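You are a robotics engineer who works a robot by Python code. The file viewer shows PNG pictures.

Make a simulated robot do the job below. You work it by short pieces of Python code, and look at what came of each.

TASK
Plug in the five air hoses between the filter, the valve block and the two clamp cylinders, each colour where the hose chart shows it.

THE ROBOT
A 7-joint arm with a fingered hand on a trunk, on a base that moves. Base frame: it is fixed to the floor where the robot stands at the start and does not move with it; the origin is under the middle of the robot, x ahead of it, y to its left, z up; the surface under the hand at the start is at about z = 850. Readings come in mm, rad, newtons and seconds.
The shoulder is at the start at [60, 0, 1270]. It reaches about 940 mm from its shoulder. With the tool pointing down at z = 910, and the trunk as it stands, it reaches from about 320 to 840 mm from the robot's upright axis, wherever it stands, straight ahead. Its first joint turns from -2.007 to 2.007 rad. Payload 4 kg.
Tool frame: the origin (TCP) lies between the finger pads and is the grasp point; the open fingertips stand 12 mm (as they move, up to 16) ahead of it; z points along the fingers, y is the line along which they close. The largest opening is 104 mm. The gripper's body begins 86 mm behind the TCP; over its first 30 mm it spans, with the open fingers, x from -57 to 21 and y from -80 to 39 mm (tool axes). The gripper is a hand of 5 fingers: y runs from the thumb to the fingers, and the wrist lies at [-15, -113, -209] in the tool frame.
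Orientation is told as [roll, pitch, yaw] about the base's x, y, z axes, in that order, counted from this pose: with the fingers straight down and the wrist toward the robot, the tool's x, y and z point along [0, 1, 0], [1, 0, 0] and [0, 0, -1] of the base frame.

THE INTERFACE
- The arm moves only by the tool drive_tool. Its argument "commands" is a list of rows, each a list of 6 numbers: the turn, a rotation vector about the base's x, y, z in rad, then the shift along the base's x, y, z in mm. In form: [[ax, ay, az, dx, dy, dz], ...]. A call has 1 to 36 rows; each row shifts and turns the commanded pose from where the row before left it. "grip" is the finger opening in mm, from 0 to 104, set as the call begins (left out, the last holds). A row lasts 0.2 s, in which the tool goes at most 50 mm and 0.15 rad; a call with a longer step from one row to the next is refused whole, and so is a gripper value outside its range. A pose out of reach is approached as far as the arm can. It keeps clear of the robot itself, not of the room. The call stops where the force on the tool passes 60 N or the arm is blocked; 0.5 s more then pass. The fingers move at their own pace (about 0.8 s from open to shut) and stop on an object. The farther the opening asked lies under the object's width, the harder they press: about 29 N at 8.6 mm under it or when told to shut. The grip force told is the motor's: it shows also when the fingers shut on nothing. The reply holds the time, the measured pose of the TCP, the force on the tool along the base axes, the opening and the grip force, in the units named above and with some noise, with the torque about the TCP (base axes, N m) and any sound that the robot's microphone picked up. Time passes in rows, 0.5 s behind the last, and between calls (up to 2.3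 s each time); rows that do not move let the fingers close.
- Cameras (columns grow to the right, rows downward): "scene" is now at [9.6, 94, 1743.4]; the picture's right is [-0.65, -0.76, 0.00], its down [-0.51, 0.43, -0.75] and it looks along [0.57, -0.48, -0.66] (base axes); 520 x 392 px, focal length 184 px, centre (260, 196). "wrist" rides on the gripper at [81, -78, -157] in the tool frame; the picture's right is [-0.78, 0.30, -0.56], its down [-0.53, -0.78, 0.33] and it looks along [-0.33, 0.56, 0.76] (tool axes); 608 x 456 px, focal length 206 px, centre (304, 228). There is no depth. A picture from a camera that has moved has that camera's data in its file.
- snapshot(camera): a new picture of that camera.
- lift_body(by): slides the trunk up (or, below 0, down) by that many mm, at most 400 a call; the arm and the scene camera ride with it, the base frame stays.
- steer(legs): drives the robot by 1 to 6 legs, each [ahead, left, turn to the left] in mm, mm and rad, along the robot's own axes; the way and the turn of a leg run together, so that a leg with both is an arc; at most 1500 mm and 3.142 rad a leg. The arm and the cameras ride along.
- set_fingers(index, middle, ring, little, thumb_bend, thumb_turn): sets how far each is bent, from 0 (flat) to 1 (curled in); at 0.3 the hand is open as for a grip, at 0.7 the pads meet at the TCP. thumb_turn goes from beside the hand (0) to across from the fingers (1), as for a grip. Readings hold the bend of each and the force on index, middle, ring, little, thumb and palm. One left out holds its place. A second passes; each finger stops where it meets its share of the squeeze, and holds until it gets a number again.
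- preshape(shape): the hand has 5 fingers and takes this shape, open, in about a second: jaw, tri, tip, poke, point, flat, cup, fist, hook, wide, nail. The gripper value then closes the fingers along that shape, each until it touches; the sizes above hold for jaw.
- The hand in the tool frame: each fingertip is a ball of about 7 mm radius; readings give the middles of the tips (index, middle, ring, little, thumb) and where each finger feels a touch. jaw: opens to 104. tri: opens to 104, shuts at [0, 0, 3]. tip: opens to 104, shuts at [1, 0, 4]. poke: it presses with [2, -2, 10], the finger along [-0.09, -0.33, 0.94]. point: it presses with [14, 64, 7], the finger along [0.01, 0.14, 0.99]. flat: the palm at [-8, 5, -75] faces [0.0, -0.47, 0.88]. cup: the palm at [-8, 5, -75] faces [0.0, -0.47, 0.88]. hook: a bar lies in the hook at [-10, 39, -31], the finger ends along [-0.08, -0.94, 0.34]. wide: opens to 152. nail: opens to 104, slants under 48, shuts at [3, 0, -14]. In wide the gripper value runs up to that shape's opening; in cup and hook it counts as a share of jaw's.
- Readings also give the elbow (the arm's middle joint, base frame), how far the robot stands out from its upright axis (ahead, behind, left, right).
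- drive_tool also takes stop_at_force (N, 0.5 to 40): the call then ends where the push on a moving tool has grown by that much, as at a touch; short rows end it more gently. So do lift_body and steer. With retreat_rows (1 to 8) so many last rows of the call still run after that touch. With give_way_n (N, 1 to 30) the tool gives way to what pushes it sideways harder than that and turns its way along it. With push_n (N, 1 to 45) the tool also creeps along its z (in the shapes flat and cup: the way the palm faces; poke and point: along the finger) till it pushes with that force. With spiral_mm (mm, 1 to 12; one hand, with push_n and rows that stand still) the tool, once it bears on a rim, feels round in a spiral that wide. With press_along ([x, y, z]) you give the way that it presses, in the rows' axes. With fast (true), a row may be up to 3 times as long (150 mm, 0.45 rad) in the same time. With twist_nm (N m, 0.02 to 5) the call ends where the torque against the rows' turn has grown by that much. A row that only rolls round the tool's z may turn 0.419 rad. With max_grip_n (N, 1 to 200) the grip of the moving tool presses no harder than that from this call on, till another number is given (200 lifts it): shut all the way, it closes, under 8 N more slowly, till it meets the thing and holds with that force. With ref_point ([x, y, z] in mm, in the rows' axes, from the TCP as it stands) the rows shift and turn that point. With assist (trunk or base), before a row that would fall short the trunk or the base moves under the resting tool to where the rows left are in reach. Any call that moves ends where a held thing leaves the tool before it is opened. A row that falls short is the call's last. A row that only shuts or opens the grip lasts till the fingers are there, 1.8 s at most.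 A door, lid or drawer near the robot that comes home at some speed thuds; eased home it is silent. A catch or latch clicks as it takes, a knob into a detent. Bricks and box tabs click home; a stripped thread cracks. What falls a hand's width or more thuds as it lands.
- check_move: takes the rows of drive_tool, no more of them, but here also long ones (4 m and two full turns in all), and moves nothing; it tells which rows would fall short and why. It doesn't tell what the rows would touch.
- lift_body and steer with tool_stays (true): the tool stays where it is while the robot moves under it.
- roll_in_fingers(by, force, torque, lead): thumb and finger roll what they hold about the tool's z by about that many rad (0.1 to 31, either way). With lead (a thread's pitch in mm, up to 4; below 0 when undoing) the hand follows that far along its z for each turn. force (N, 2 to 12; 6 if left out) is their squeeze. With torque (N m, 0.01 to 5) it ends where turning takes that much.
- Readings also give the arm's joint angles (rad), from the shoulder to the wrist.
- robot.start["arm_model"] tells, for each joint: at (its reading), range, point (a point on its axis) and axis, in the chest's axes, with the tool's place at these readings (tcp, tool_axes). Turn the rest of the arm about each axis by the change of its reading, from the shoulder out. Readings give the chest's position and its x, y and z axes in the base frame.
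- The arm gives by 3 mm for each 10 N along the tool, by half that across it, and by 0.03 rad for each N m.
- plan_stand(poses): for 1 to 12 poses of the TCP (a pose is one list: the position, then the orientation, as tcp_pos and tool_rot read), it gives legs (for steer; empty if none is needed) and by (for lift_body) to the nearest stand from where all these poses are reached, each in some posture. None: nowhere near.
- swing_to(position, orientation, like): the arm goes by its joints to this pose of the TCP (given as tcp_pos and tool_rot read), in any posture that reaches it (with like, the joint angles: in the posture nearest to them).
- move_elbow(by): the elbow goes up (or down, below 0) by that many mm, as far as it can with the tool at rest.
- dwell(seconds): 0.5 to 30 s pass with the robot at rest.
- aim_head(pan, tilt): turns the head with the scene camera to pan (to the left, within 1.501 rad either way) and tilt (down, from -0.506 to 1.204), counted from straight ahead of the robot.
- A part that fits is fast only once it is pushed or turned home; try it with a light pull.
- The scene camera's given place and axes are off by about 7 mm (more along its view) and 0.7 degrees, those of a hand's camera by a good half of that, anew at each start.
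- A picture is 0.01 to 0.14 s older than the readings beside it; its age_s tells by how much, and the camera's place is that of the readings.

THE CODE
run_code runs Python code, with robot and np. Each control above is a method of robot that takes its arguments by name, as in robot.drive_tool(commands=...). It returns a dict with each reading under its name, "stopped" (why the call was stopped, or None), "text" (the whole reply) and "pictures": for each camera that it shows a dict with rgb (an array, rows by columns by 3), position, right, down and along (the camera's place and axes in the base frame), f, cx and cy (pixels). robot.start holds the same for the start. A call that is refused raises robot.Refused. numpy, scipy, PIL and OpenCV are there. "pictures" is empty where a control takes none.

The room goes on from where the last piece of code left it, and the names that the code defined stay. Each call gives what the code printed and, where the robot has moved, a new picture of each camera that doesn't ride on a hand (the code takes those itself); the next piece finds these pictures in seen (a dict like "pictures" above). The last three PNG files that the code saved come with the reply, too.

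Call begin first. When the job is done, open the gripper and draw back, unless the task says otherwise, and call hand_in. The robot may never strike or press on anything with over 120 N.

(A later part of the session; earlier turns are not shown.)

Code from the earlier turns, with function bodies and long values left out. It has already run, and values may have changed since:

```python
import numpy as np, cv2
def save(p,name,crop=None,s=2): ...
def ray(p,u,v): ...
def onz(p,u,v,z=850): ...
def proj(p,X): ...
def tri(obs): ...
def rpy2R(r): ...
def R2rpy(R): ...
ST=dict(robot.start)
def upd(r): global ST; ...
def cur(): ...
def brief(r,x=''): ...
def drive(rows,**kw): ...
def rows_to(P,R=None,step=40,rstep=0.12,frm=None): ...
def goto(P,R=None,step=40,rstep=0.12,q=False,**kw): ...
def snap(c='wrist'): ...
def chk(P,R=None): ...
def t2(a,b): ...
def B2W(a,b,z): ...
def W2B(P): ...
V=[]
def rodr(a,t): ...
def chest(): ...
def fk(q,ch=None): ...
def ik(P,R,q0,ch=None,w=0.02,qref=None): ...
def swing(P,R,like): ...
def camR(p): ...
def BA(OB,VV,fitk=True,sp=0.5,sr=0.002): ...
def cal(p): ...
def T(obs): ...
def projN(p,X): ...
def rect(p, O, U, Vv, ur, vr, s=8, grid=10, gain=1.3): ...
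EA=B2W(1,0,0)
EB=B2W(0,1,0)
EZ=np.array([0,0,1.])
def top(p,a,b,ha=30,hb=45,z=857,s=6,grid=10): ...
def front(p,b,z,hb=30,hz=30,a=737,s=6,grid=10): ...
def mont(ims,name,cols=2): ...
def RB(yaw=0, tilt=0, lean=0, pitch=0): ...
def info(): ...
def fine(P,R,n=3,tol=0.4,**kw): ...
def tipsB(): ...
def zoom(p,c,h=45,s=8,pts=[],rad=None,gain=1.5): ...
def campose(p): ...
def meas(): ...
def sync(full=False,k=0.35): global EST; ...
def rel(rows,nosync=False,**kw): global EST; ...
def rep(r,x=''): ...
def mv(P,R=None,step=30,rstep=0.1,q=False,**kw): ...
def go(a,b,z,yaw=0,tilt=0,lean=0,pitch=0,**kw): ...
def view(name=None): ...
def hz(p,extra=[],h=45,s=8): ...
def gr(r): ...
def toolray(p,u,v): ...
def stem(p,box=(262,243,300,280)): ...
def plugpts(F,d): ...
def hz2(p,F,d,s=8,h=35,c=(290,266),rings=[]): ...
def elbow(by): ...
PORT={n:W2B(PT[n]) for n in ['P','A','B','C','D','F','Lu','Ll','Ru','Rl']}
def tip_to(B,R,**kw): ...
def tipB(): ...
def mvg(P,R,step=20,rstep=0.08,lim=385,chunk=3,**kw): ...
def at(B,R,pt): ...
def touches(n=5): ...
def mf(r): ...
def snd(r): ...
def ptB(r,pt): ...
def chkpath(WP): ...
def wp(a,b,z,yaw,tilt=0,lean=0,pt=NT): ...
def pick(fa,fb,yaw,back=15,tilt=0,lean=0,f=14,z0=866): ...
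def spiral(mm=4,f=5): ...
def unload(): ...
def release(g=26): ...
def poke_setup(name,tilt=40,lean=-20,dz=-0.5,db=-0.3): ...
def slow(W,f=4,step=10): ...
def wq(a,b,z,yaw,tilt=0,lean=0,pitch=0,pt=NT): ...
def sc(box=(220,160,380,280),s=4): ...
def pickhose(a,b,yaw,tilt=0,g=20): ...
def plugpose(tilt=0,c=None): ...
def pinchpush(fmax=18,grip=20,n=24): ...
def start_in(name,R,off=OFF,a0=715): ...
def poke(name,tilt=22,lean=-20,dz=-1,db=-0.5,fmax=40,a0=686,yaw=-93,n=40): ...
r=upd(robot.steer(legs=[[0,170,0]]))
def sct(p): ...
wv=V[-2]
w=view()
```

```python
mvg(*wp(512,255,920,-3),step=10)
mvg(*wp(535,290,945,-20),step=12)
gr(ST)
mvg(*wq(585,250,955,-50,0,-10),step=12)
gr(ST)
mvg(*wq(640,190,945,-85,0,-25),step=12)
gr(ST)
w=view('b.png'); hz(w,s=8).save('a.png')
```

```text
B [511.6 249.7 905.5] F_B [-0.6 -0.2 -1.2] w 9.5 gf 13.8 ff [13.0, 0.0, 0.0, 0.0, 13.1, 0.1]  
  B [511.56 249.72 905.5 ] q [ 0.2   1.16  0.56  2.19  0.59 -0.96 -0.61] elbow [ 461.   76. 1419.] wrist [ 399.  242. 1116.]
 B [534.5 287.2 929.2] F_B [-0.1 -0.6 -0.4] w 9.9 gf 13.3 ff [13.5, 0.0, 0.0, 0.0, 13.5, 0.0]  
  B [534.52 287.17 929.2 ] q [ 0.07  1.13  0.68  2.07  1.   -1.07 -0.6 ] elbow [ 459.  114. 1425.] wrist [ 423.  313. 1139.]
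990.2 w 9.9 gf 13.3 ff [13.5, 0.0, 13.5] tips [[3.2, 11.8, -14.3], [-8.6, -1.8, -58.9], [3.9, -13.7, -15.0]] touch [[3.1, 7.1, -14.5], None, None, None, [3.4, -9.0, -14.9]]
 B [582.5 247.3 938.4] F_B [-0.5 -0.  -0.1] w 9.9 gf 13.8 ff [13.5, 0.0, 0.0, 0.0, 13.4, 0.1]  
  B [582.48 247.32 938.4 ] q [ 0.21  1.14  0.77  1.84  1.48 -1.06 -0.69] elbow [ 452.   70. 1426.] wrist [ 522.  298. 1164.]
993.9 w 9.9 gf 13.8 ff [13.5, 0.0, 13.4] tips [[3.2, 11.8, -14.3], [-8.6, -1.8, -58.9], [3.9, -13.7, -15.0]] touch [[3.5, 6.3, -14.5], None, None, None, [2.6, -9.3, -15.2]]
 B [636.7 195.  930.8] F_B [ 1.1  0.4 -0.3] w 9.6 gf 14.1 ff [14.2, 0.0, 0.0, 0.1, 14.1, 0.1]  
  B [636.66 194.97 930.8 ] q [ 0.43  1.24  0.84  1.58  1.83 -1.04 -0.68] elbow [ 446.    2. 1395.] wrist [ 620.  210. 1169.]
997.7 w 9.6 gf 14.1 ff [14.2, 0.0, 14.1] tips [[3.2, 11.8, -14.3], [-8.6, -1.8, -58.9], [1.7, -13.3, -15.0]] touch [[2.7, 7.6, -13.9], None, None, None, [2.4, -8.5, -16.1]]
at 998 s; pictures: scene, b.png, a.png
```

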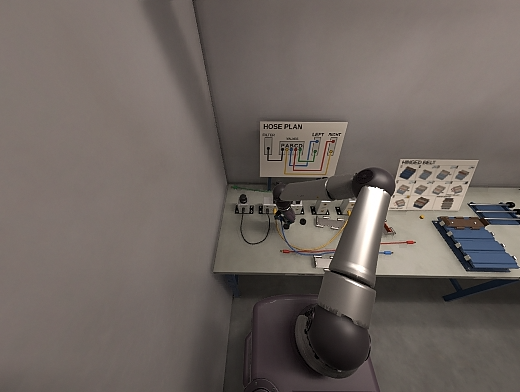

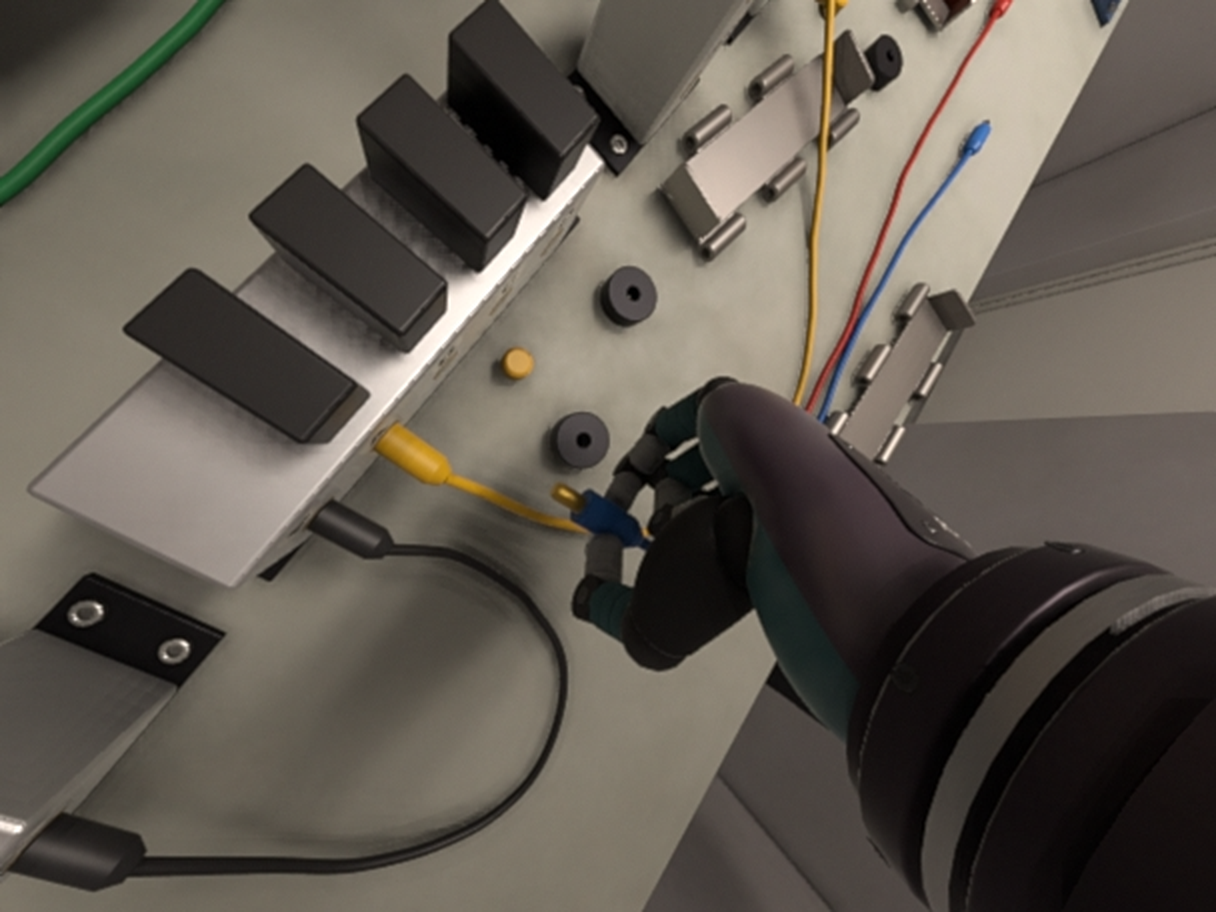

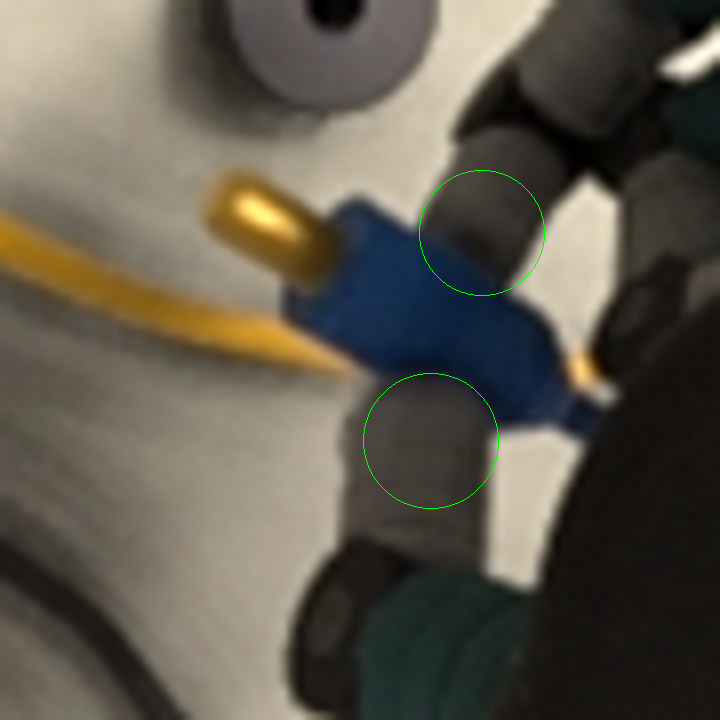

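```python
R=RB(-90,0,-28,1)
mvg(*wq(675,174,912,-90,0,-28,1),step=10)
mid,X,ax,p=plugpose(0); tipT=X+7*ax; print(tipT,tipB())
save(p,'b.png'); hz2(p,X-7*ax,ax,s=10,h=35,c=(285,256)).save('a.png')
top(p,715,174,35,45,z=900,s=8,grid=5).save('c.png')
```

```text
B [671.3 179.6 899.7] F_B [ 0.4 -0.3 -0.8] w 9.6 gf 14.0 ff [14.1, 0.0, 0.1, 0.0, 14.2, 0.0]  
  B [671.28 179.59 899.7 ] q [ 0.44  1.34  0.82  1.43  1.84 -0.99 -0.72] elbow [ 453.  -11. 1356.] wrist [ 653.  182. 1137.]
touch [[2.7, 7.1, -13.9], [2.2, -8.9, -14.9]] stem px [283.11 248.4 ] X [ 27.36  -1.92 -14.43] dist 24.9319532222684 ax [ 1.   -0.04 -0.  ]
[ 34.35  -2.21 -14.43] [706.   175.23 913.77]
at 1003 s; pictures: scene, b.png, a.png, c.png
```

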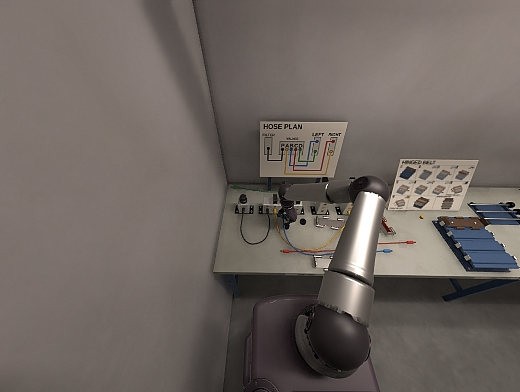

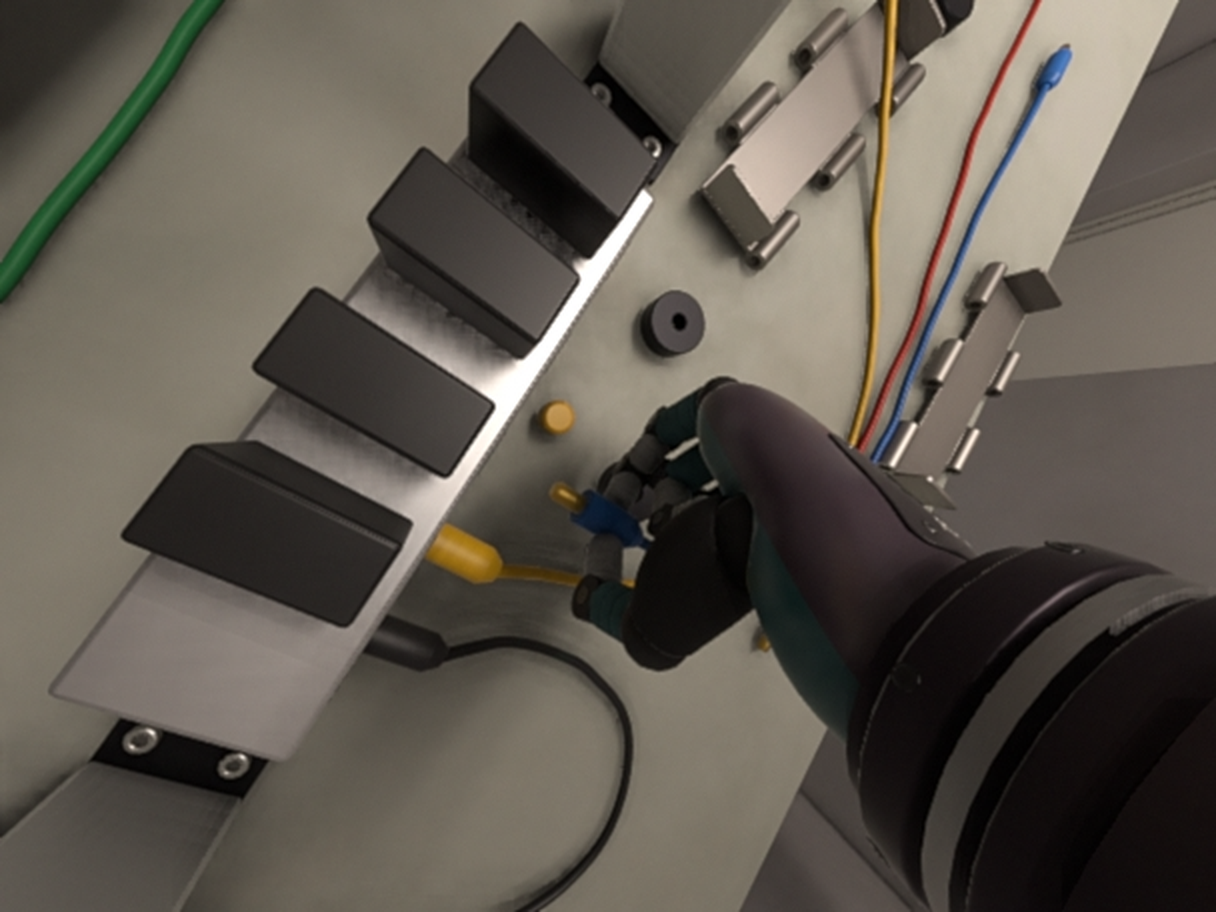

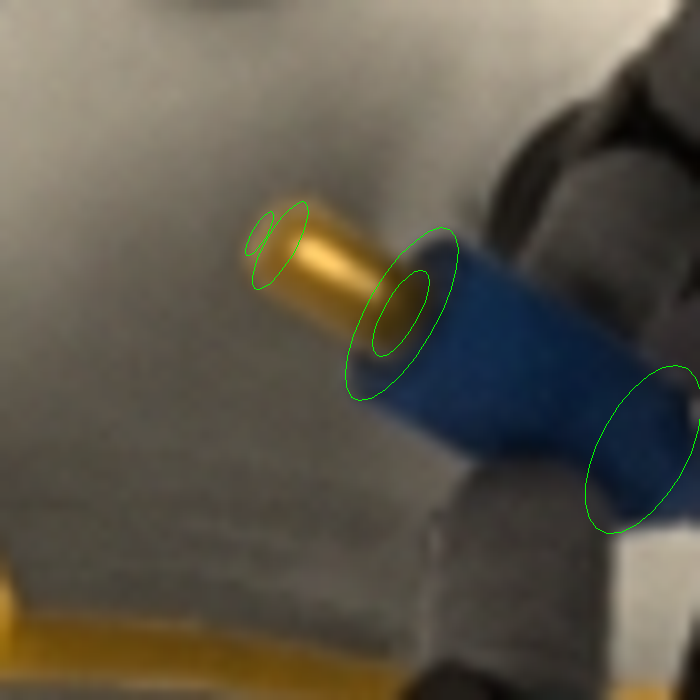

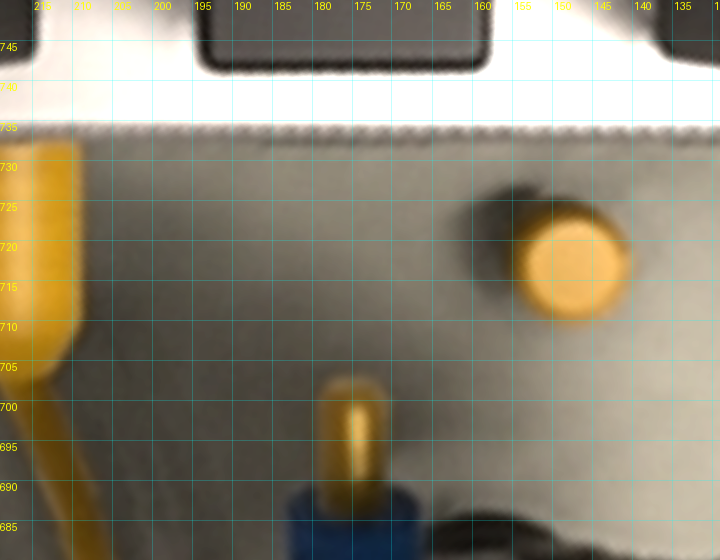

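```python
def insert(name,R,off,a0=715):
    r=start_in(name,R,np.array(off),a0=a0); gr(r)
    if tipB()[0]<740.5:
        r=spiral(5,5)
    ok=tipB()[0]>=740.3
    print('in hole?',ok); return ok
ok=insert('B',R,[0,0.7,1.2])
w=view('b.png')
```

```text
B [697.7 179.1 888.1] F_B [0.5 0.4 0. ] w 9.5 gf 14.3 ff [12.7, 0.0, 0.1, 0.0, 12.6, 0.0]  
 B [702.3 178.7 886.3] F_B [-1.3 -0.4 -1.1] w 9.5 gf 14.5 ff [12.4, 0.0, 0.0, 0.0, 12.5, 0.0] STOP: stopped in row 8: the force on the tool changed by as much as was asked; the commanded pose now lies on the row's line, as far along as the tool got 
tip [736.28 174.55 901.28] aim [736.08 174.47 901.65]
1007.5 w 9.5 gf 14.5 ff [12.4, 0.0, 12.5] tips [[4.0, 10.2, -14.0], [-8.6, -1.8, -58.9], [2.5, -14.2, -15.4]] touch [[4.0, 7.6, -13.8], None, None, None, [3.3, -9.4, -14.5]]
 B [705.4 177.5 883.9] F_B [-1.9  0.8  0.6] w 9.3 gf 13.8 ff [12.6, 0.0, 0.1, 0.0, 14.3, 0.0]  
['the tool went since the first touch: [1.8, -1.5, -3.1]'] tip [739.23 173.58 898.24]
1024.4 w 9.3 gf 13.8 ff [12.6, 0.0, 14.3] tips [[5.9, 11.1, -13.8], [-8.6, -1.8, -58.9], [3.8, -14.2, -14.5]] touch [[5.3, 6.3, -14.5], None, None, None, [5.3, -8.6, -14.8]]
in hole? False
at 1025 s; pictures: scene, b.png
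```

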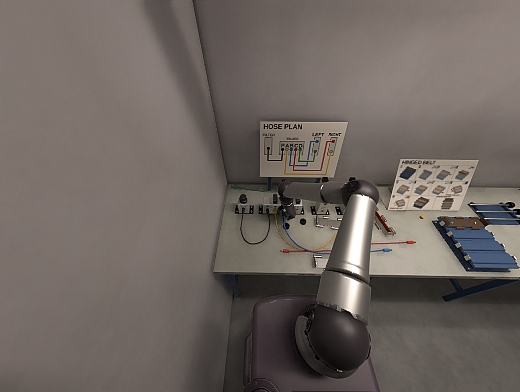

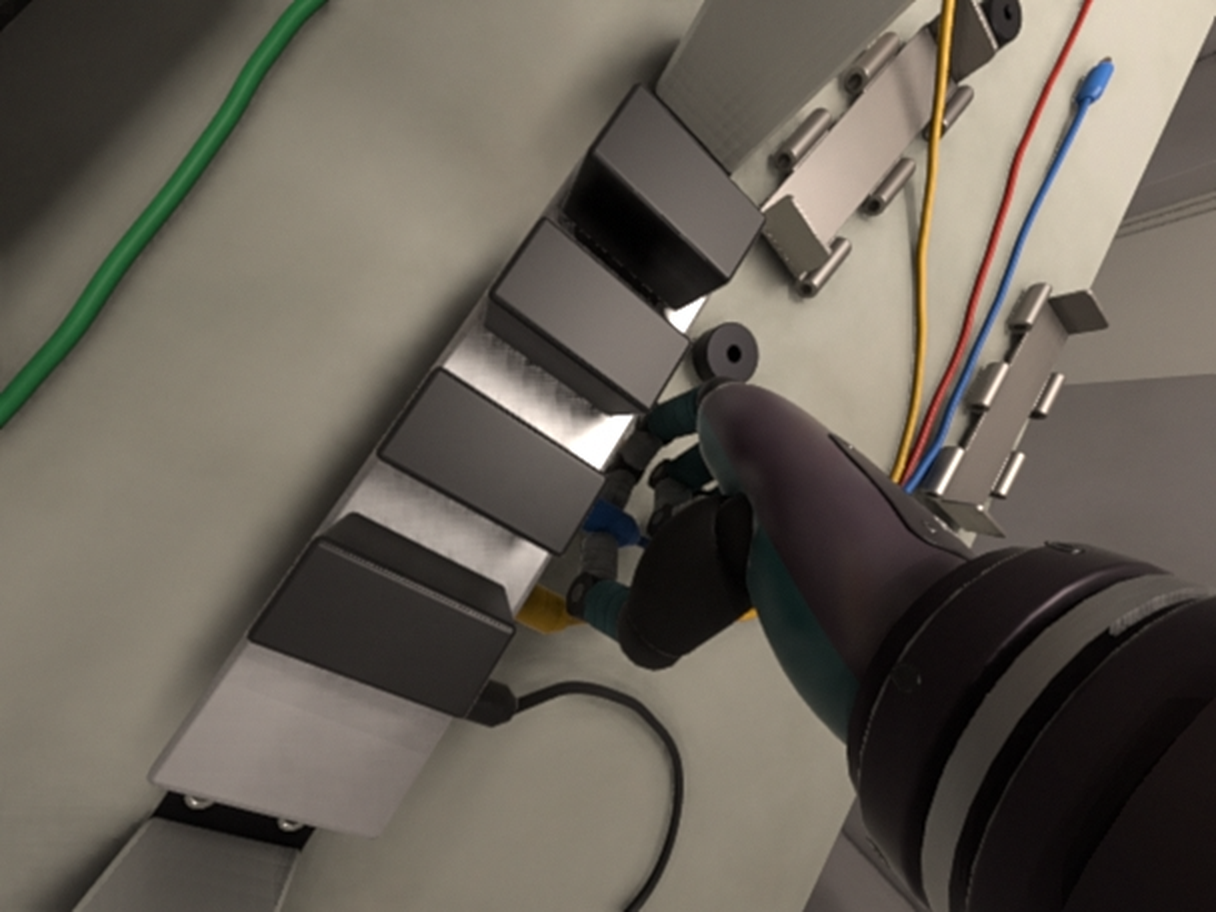

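```python
def sidetest(d=2.5):
    for v,nm in ((EB,'b'),(EZ,'z')):
        for s in (1,-2,1):
            r=rel([[0,0,0,*(v*d*s)]]+[[0]*6]*4,nosync=True); t=r['touch']
            print(nm,s,'F',mf(r).round(1),'T',W2B(r['ft_torque']),'tip',ptB(r,tipT).round(1),t[0],t[4],r['finger forces'][0],r['finger forces'][4])
sidetest()
w=view(); hz(w,s=8).save('a.png')
```

```text
b 1 F [-2.6  0.1 -0.2] T [-0.02 -0.    0.02] tip [739.2 175.4 898.2] [5.1, 6.7, -14.7] [5.3, -9.5, -14.8] 13.1 13.0
b -2 F [-2.7  3.4  0. ] T [-0.09 -0.07  0.04] tip [739.4 171.8 898.4] [4.6, 5.9, -13.3] [4.9, -10.1, -15.8] 11.8 15.5
b 1 F [-2.5  0.9 -0.9] T [-0.   -0.03  0.01] tip [739.2 172.7 898.9] [5.5, 5.9, -15.0] [5.4, -8.4, -15.3] 12.9 13.3
z 1 F [-3.1  0.6 -1.6] T [0.02 0.   0.04] tip [738.5 173.5 901. ] [4.9, 6.1, -13.5] [4.9, -9.0, -14.9] 12.8 12.7
z -2 F [-3.1  0.9  1.2] T [-0.04 -0.03  0.02] tip [739.9 173.1 897.2] [5.3, 5.3, -13.5] [5.0, -9.2, -15.0] 12.4 14.7
z 1 F [-1.5  1.5 -0. ] T [-0.02 -0.    0.05] tip [739.  172.2 898.9] [5.0, 5.4, -13.6] [5.4, -9.5, -14.6] 12.6 13.8
at 1032 s; pictures: scene, a.png
```

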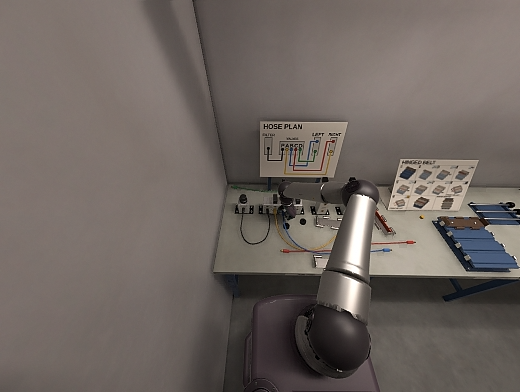

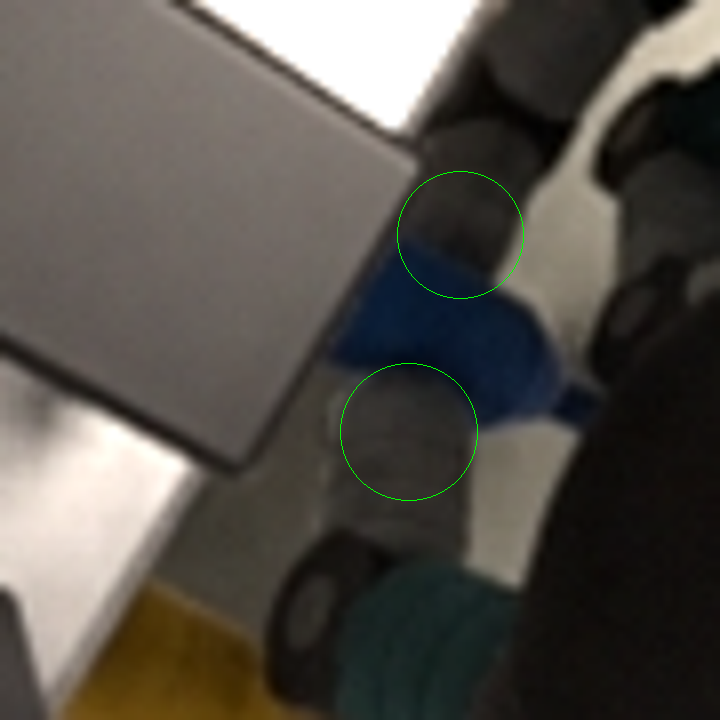

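```python
rel([[0,0,0,*(EB*1.5+EZ*0.7)]]+[[0]*6]*2,nosync=True)
r=pinchpush(); unload(); w=view(); hz(w,s=8).save('a.png')
```

```text
0 tip [740.2 176.  899.6] F [-3.9  2.1  0.8] T [-0.01 -0.08  0.04] w 9.0 [17.1, 0.0, 0.0, 0.1, 19.2, 0.0] [[4.9, 6.9, -14.1], [5.0, -10.3, -15.2]] [] 
1 tip [739.7 175.8 899.3] F [-5.1  0.7  0.3] T [-0.01 -0.08  0.02] w 9.0 [17.7, 0.0, 0.0, 0.0, 18.7, 0.0] [[3.3, 6.0, -13.9], [3.7, -9.8, -15.4]] [] 
2 tip [743.9 175.6 899.5] F [-4.1  0.9  0.4] T [ 0.02 -0.09  0.03] w 9.0 [17.9, 0.1, 0.0, 0.1, 18.7, 0.1] [[3.8, 6.0, -13.8], [4.4, -8.8, -15.1]] [] 
3 tip [743.1 175.4 900.7] F [-3.8  0.7 -0.2] T [-0.04 -0.02  0.  ] w 9.1 [18.1, 0.0, 0.0, 0.0, 18.7, 0.0] [[3.2, 6.0, -13.8], [4.1, -9.2, -14.3]] [] 
4 tip [743.5 175.3 900.5] F [-5.2  0.8 -0.3] T [ 0.   -0.06 -0.02] w 9.1 [18.8, 0.0, 0.0, 0.0, 19.3, 0.0] [[2.4, 6.0, -14.2], [4.1, -9.2, -15.2]] [] 
5 tip [745.6 174.6 899.9] F [-5.9  0.7 -0.3] T [-0.02 -0.1  -0.02] w 9.2 [19.2, 0.1, 0.0, 0.0, 20.0, 0.1] [[3.5, 6.7, -13.9], [3.1, -8.5, -15.2]] [] 
6 tip [744.6 174.6 899.3] F [-8.7  0.4  0.4] T [-0.06 -0.12 -0.02] w 9.4 [18.9, 0.1, 0.0, 0.0, 20.4, 0.1] [[2.0, 7.3, -14.2], [2.8, -8.9, -15.1]] [] 
7 tip [745.  174.5 899. ] F [-10.9   0.6   1.1] T [-0.05 -0.2  -0.09] w 9.4 [18.8, 0.1, 0.1, 0.0, 20.7, 0.0] [[3.0, 7.4, -14.3], [3.2, -9.3, -14.4]] [] 
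8 tip [745.3 174.2 897.1] F [-13.1  -0.5   1.8] T [-0.03 -0.19 -0.1 ] w 9.5 [18.9, 0.0, 0.0, 0.1, 20.0, 0.0] [[2.7, 7.4, -14.2], [1.7, -8.8, -14.8]] [] 
9 tip [745.7 173.9 897.5] F [-13.8   0.1   0.6] T [ 0.01 -0.17 -0.16] w 9.0 [17.9, 0.1, 0.0, 0.0, 19.0, 0.0] [[3.6, 6.8, -13.5], [1.6, -9.1, -15.2]] [] 
10 tip [746.7 174.8 899.6] F [-15.4  -0.8   0.1] T [ 0.01 -0.23 -0.15] w 8.9 [17.8, 0.0, 0.1, 0.0, 18.3, 0.0] [[3.8, 6.7, -13.9], [2.3, -8.5, -14.9]] [] 
11 tip [747.6 174.9 899.5] F [-16.8  -0.3   0.6] T [ 0.02 -0.18 -0.12] w 8.9 [17.5, 0.0, 0.0, 0.0, 19.0, 0.0] [[3.3, 7.1, -13.9], [1.7, -9.1, -15.0]] [] 
12 tip [747.9 174.9 899.5] F [-17.5   0.7   0.6] T [-0.04 -0.24 -0.09] w 8.8 [17.4, 0.0, 0.0, 0.1, 19.1, 0.1] [[2.8, 7.0, -14.6], [1.1, -8.7, -15.3]] [] 
13 tip [749.2 176.4 898.5] F [-18.   -0.3   0.9] T [-0.01 -0.2  -0.18] w 8.9 [18.2, 0.0, 0.0, 0.1, 19.8, 0.0] [[2.9, 7.2, -13.3], [-0.6, -9.0, -14.8]] [] 
unloaded [ 1.17 -0.97 -1.1 ] tip [746.81 174.99 900.73]
at 1049 s; pictures: scene, a.png
```

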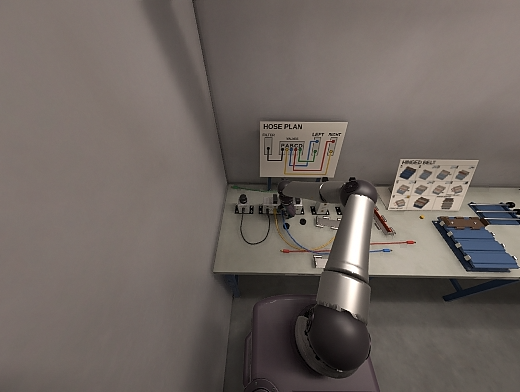

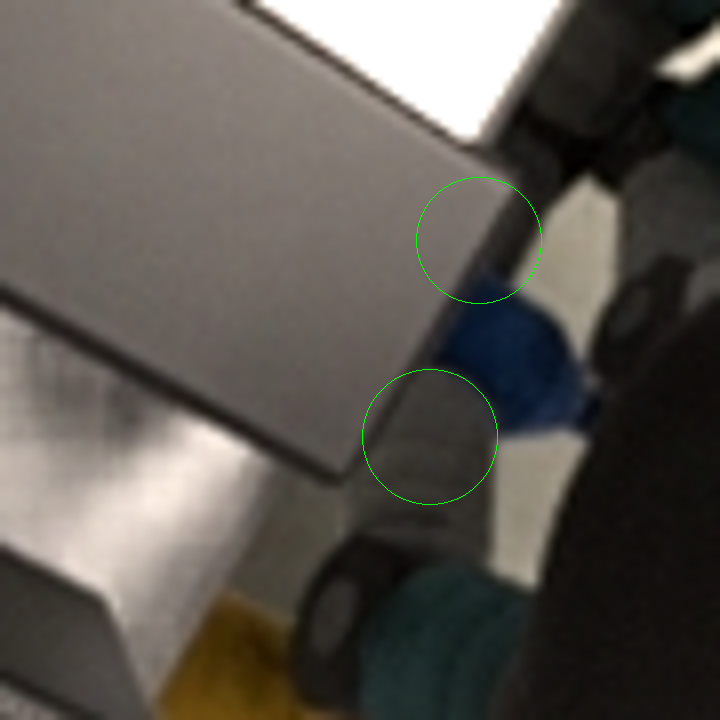

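```python
release(24)
w=poke_setup('B',tilt=22)
```

```text
B [711.1 181.1 886.5] F_B [ 0.4  0.2 -0.7] w 24.6 gf 0.0 ff [0.0, 0.0, 0.0, 0.1, 0.0, 0.0]  
 B [706.8 165.6 919.1] F_B [ 0.5  0.3 -0.5] w 24.6 gf 0.0 ff [0.0, 0.0, 0.0, 0.0, 0.0, 0.1]  
 B [677.3 173.2 948.3] F_B [ 0.6 -0.9  0.6] w 24.6 gf 0.1 ff [0.0, 0.0, 0.0, 0.1, 0.0, 0.0]  
  B [677.33 173.2  948.3 ] q [ 0.35  1.14  0.7   1.71  1.5  -0.9  -0.04] elbow [ 444.   25. 1425.] wrist [ 584.  217. 1163.]
 B [672.6 173.1 917.1] F_B [1.1 0.3 0.2] w 0.0 gf 0.2 ff [0.1, 0.0, 0.1, 0.0, 0.0, 0.0]
at 1059 s; pictures: scene, b.png, a.png
```

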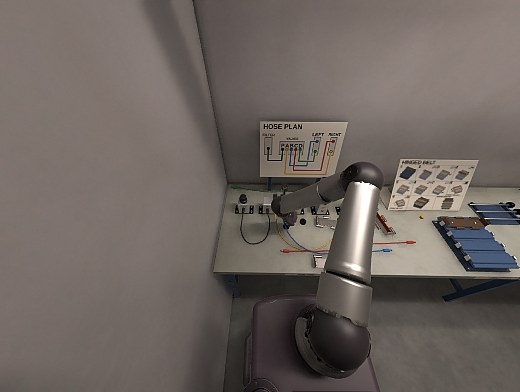

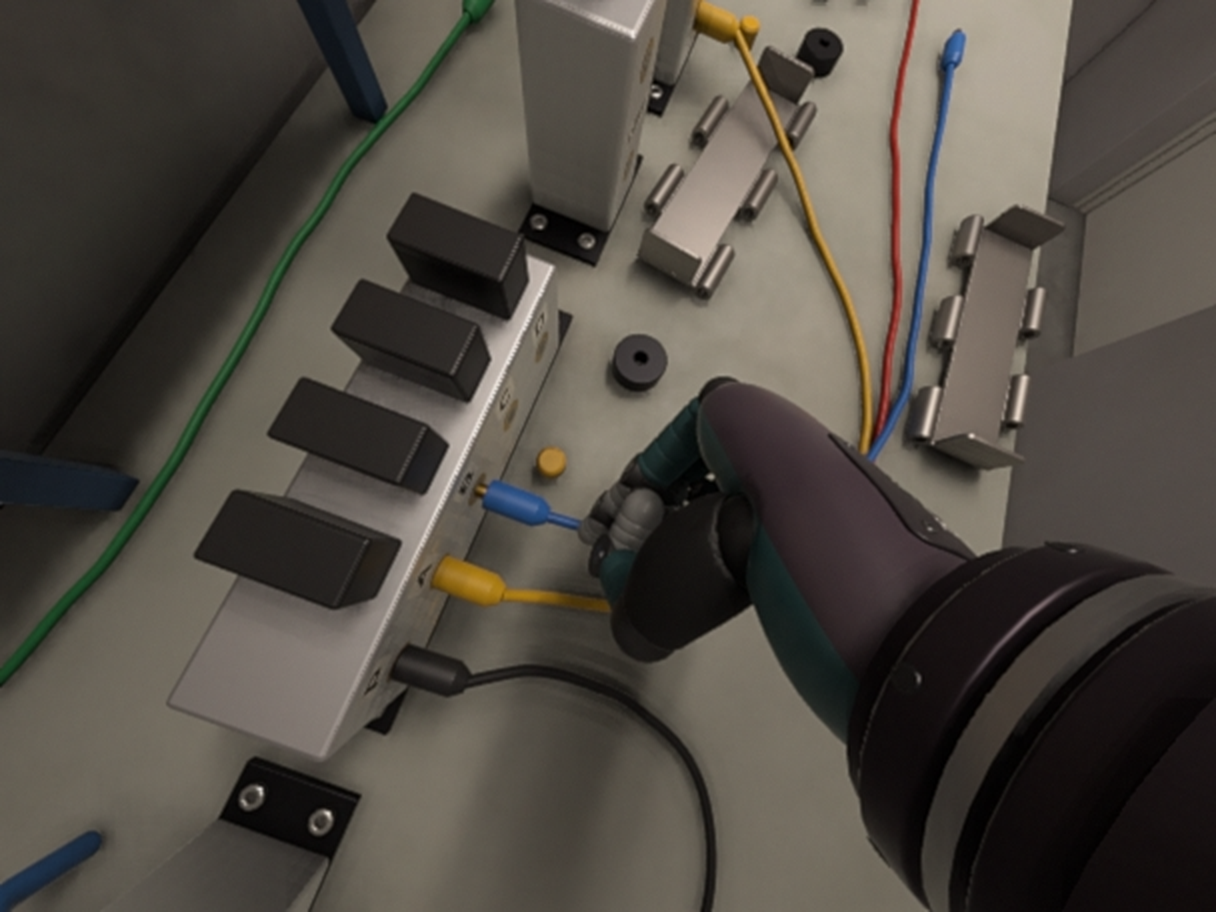

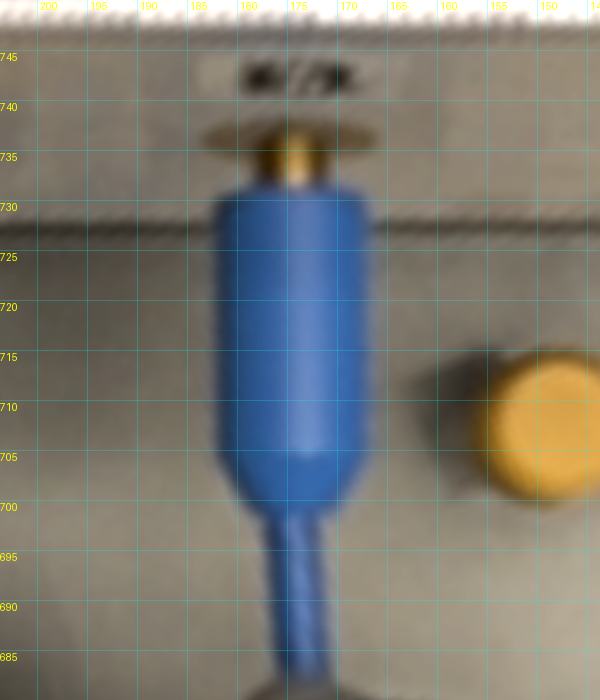

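```python
ok=poke('B',db=0.4); print(ok)
```

```text
B [679.9 175.6 902.1] F_B [-2.9 -0.2  1. ] w 0.0 gf 0.0 ff [0.0, 0.0, 0.1, 0.0, 0.0, 0.0] STOP: stopped in row 8: the force on the tool changed by as much as was asked; the commanded pose now lies on the row's line, as far along as the tool got 
0 ball [683.3 175.5 900.6] F [-3.6 -0.1  0.7] 0.0 [2.0, -0.1, 2.7] None [] 
1 ball [684.5 174.4 900.3] F [-5.7  0.   0.7] 0.0 [2.0, -0.1, 2.7] None [] 
2 ball [684.1 174.4 900.1] F [-7.2  0.1  0.6] 0.0 [1.1, 0.9, 2.6] None [] 
3 ball [685.4 173.6 899.8] F [-8.2  0.3  0.4] 0.0 [1.1, 0.9, 2.6] None [] 
4 ball [687.5 173.4 900.2] F [-8.9 -0.1  1.2] 0.0 [1.1, 0.9, 2.6] None [] 
5 ball [689.6 174.4 899.7] F [-7.5  0.1  2.6] 0.1 [2.1, 1.5, 3.8] None [] 
6 ball [691.1 172.8 899.3] F [-6.8  0.3  2.8] 0.2 [1.7, 2.2, 3.6] None [] 
7 ball [692.3 171.7 901.1] F [-8.3  0.4  4.1] 0.7 [2.0, 2.9, 3.5] [6.9, 3.3, 5.6] [] 
8 ball [692.7 171.8 901.1] F [-10.3   0.7   4.1] 1.3 [2.0, 2.9, 3.5] [6.9, 1.7, 5.5] [] 
9 ball [692.9 173.1 898. ] F [-12.3   1.    5. ] 2.4 [2.0, 2.9, 3.5] [6.8, 3.2, 5.3] [] 
10 ball [693.2 173.3 898.2] F [-15.1   0.9   4.7] 3.8 [2.0, 2.9, 3.5] [6.6, 3.4, 5.7] [] 
11 ball [693.4 172.5 899.6] F [-17.4   0.9   5.4] 5.4 [2.0, 2.9, 3.5] [5.5, 2.6, 5.5] [] 
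12 ball [693.7 172.5 899.3] F [-19.7   0.2   5.3] 6.9 [2.0, 2.9, 3.5] [6.4, 2.8, 4.6] [] 
13 ball [694.2 173.4 899.5] F [-22.8   0.4   6. ] 9.6 [2.0, 2.9, 3.5] [6.7, 2.6, 4.7] [] 
14 ball [694.3 173.6 899.8] F [-24.9   1.    5.6] 12.0 [2.0, 2.9, 3.5] [5.7, 2.7, 5.3] [] 
15 ball [694.5 173.4 899.7] F [-27.7   0.8   5.3] 15.5 [2.0, 2.9, 3.5] [4.1, 3.1, 6.4] [] 
16 ball [694.6 173.7 899.6] F [-31.7  -0.2   4.7] 17.7 [2.0, 2.9, 3.5] [5.3, 2.9, 6.6] [] 
17 ball [695.3 174.3 899.2] F [-35.1  -0.3   5.4] 22.3 [2.0, 2.9, 3.5] [5.2, 3.5, 6.4] [] 
18 ball [695.5 174.1 898.8] F [-38.2   0.4   5.6] 24.0 [2.0, 2.9, 3.5] [5.4, 2.1, 4.5] [] 
19 ball [694.7 174.3 898.9] F [-41.6   0.3   7.2] 26.4 [2.0, 2.9, 3.5] [5.1, 3.1, 5.3] [] 
 B [661.9 176.9 918.3] F_B [ 0.4 -0.2  0.3] w 0.0 gf 0.3 ff [0.0, 0.0, 0.0, 0.1, 0.0, 0.1]  
False
at 1080 s; pictures: scene, b.png, a.png
```

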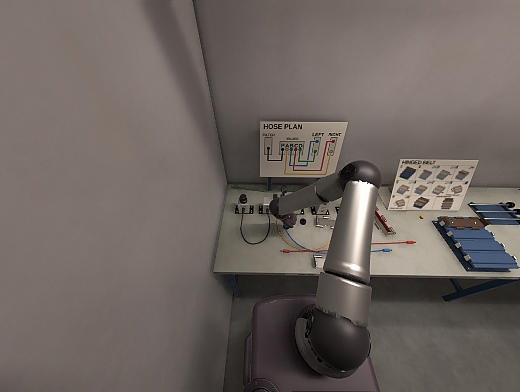

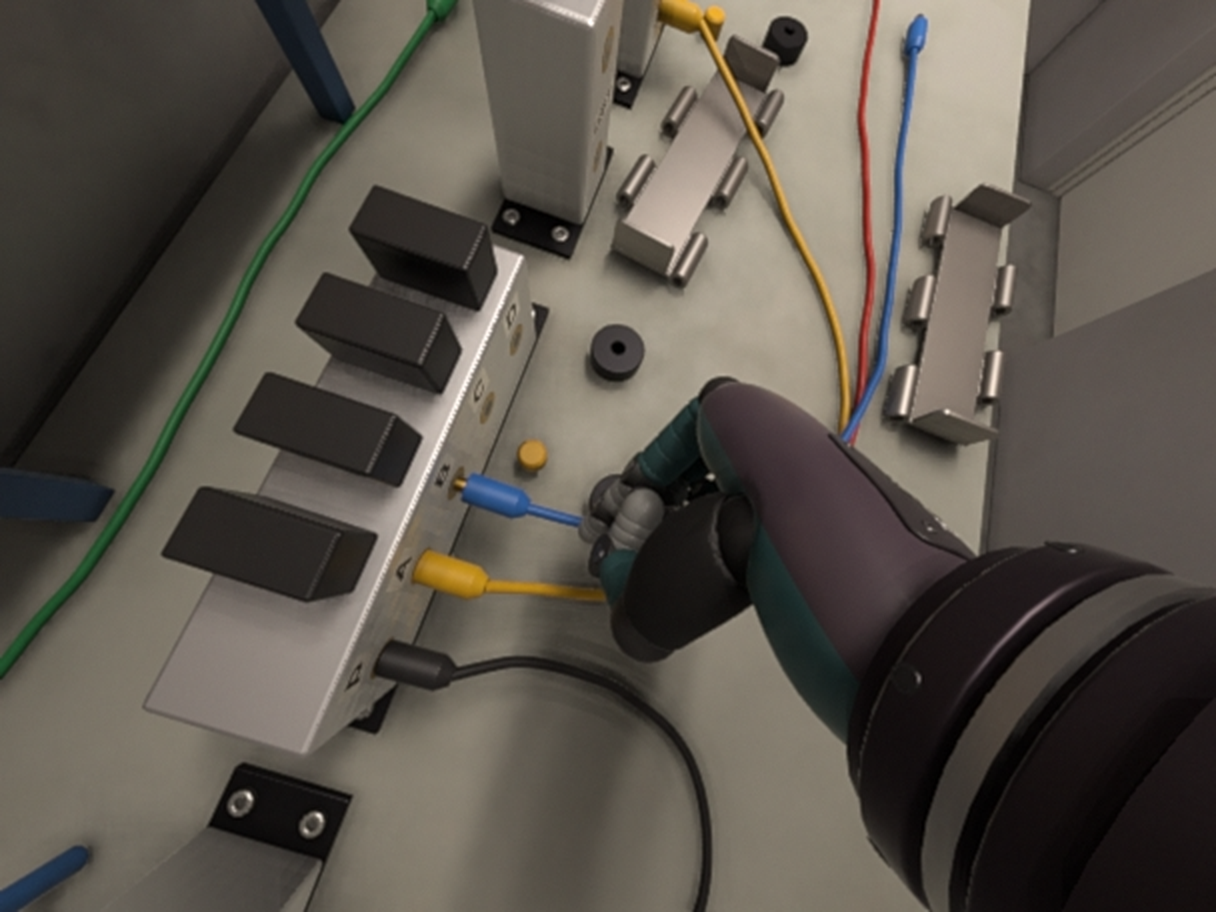

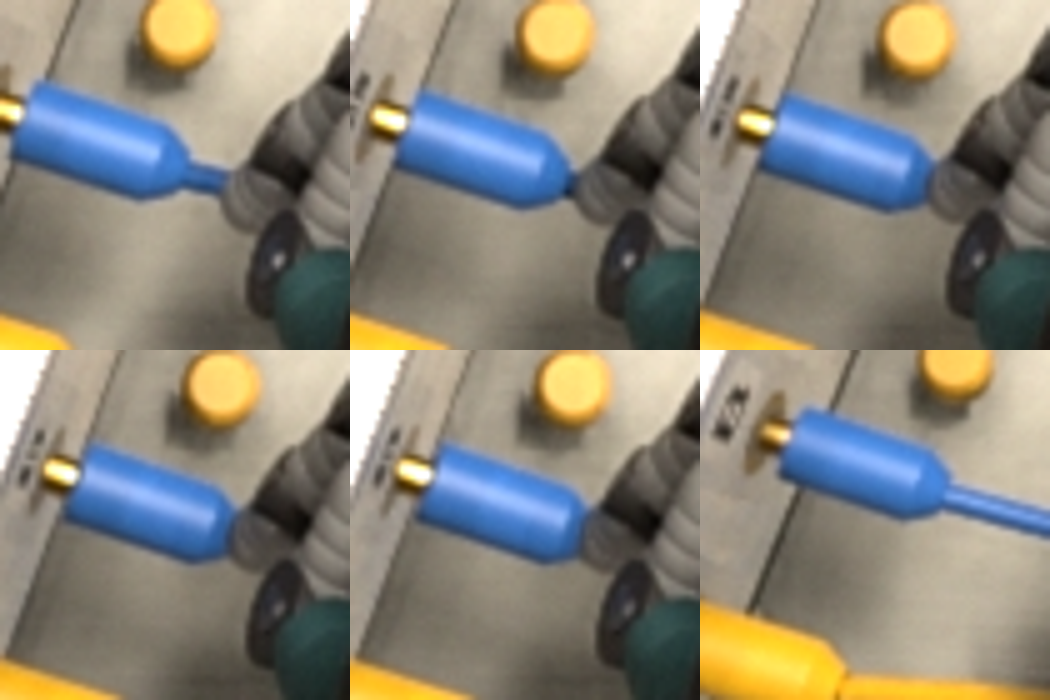

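```python
def poke(name,tilt=22,lean=-20,dz=-1,db=-0.5,fmax=38,a0=686,yaw=-93,n=44):
    B=PORT[name]; R=RB(yaw,tilt,lean); pk=np.array(ST['fingertips'][0])
    mv(at((672,B[1]+db,B[2]+14),R,pk),R,step=6,q=True)
    mv(at((a0,B[1]+db,B[2]+dz),R,pk),R,step=3,stop_at_force=4)
    ims=[]; got=False; cor=np.array([1.5,0,0])
    for i in range(n):
        r=rel([[0,0,0,*(EA*cor[0]+EB*cor[1]+EZ*cor[2])]]+[[0]*6]*3,nosync=True); t=r.get('touch'); F=mf(r); b=ptB(r,r['fingertips'][0]); ff=r['finger forces'][0]
        print(i,'ball',b.round(1),'F',F.round(1),ff,r['fingertips'][0],t[0] if t else None,snd(r),r['stopped'] or '')
        e=np.array([0,B[1]+db-b[1],B[2]+dz-b[2]]); cor=np.clip(0.35*np.sign(e)*np.maximum(abs(e)-0.8,0),-1.2,1.2); cor[0]=1.5
        if ff>2.5:
            cor=np.clip(0.3*F,-1.2,1.2); cor[0]=1.5 if np.hypot(F[1],F[2])<2.5 else 0.5
        if i%6==0: ims.append(zoom(snap(),(280,260),35,5))
        if snd(r): got=True
        if F[0]<-fmax or r['stopped'] or got or b[0]>704 or np.hypot(F[1],F[2])>8 or np.hypot(b[1]-B[1],b[2]-B[2])>7: break
    ims.append(zoom(snap(),(280,260),35,5))
    r=rel([[0,0,0,*(-EA*6)]]*5+[[0,0,0,*(-EA*5+EZ*4)]]*4+[[0]*6],nosync=True); rep(r); sync(True)
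    w=view('b.png'); ims.append(zoom(w,(250,260),35,5)); mont(ims,'a.png',3); return got
ok=poke('B',db=0.4,dz=-1.5); print(ok)
```

```text
B [679.1 173.6 900.4] F_B [-2.3  0.   0.7] w 0.0 gf 0.0 ff [0.0, 0.0, 0.0, 0.0, 0.1, 0.0] STOP: stopped in row 9: the force on the tool changed by as much as was asked; the commanded pose now lies on the row's line, as far along as the tool got 
0 ball [683.3 172.2 899.3] F [-3.1  0.2  1.2] 0.1 [2.3, -0.1, 3.0] None [] 
1 ball [685.9 171.9 898.9] F [-3.3 -0.1  1.4] 0.1 [2.3, 1.0, 3.1] None [] 
2 ball [687.1 173.5 899.8] F [-4.6  0.   1.7] 0.0 [2.1, 1.3, 2.6] None [] 
3 ball [688.  172.9 897.2] F [-5.8  0.3  1.1] 0.1 [2.0, 2.6, 4.0] None [] 
4 ball [687.8 172.7 897.9] F [-7.2  0.6  1.9] 0.1 [2.0, 2.6, 4.0] None [] 
5 ball [689.4 171.4 899. ] F [-8.6  0.3  1. ] 0.1 [2.0, 2.6, 4.0] None [] 
6 ball [690.5 170.5 898.2] F [-9.8  0.1  0.8] 0.1 [2.9, 4.6, 3.1] None [] 
7 ball [691.1 172.1 897.6] F [-10.9  -0.3   0.9] 0.0 [2.9, 4.6, 3.1] None [] 
8 ball [691.7 174.9 898.2] F [-12.5  -1.1   1.4] 0.2 [2.5, 2.8, 3.9] None [] 
9 ball [691.9 174.9 898.4] F [-13.5  -1.4   2. ] 0.4 [2.5, 2.8, 3.9] [7.3, 1.4, 5.1] [] 
10 ball [693.3 174.4 897.6] F [-16.4  -0.4   1.9] 1.5 [2.5, 2.8, 3.9] [7.4, 3.1, 4.7] [] 
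11 ball [693.4 174.6 897.7] F [-17.9  -1.    1.9] 1.9 [2.5, 2.8, 3.9] [6.6, 2.5, 5.5] [] 
12 ball [693.1 172.5 898. ] F [-19.6  -0.9   2.2] 2.7 [2.0, 4.7, 3.9] [6.8, 2.4, 4.9] [] 
13 ball [693.5 172.3 897.9] F [-23.1  -0.6   1.8] 4.8 [2.0, 4.7, 3.9] [6.3, 3.3, 4.9] [] 
14 ball [693.8 172.6 895.8] F [-25.1  -0.3   1.1] 6.6 [2.0, 4.7, 3.9] [5.6, 3.4, 4.9] [] 
15 ball [694.1 172.6 896.1] F [-27.5  -0.1   0.7] 8.1 [2.0, 4.7, 3.9] [6.7, 3.1, 4.8] [] 
16 ball [695.  173.  898.9] F [-28.9  -0.3   0.8] 12.1 [2.0, 4.7, 3.9] [5.8, 3.6, 5.2] [] 
17 ball [695.3 172.9 899.1] F [-31.3  -0.    1. ] 13.4 [2.0, 4.7, 3.9] [6.2, 3.6, 4.8] [] 
18 ball [695.2 172.1 898.6] F [-33.7  -1.4   1.3] 15.2 [2.0, 4.7, 3.9] [5.2, 2.7, 4.5] [] 
19 ball [699.9 173.1 900.5] F [-31.5  -1.2   2.3] 14.1 [1.9, 2.6, 4.2] [6.3, 1.6, 4.7] ['heard: snap'] 
 B [661.  175.3 921. ] F_B [-0.7 -0.4  0.4] w 0.0 gf 0.0 ff [0.1, 0.0, 0.0, 0.1, 0.0, 0.0]  
True
at 1106 s; pictures: scene, b.png, a.png
```

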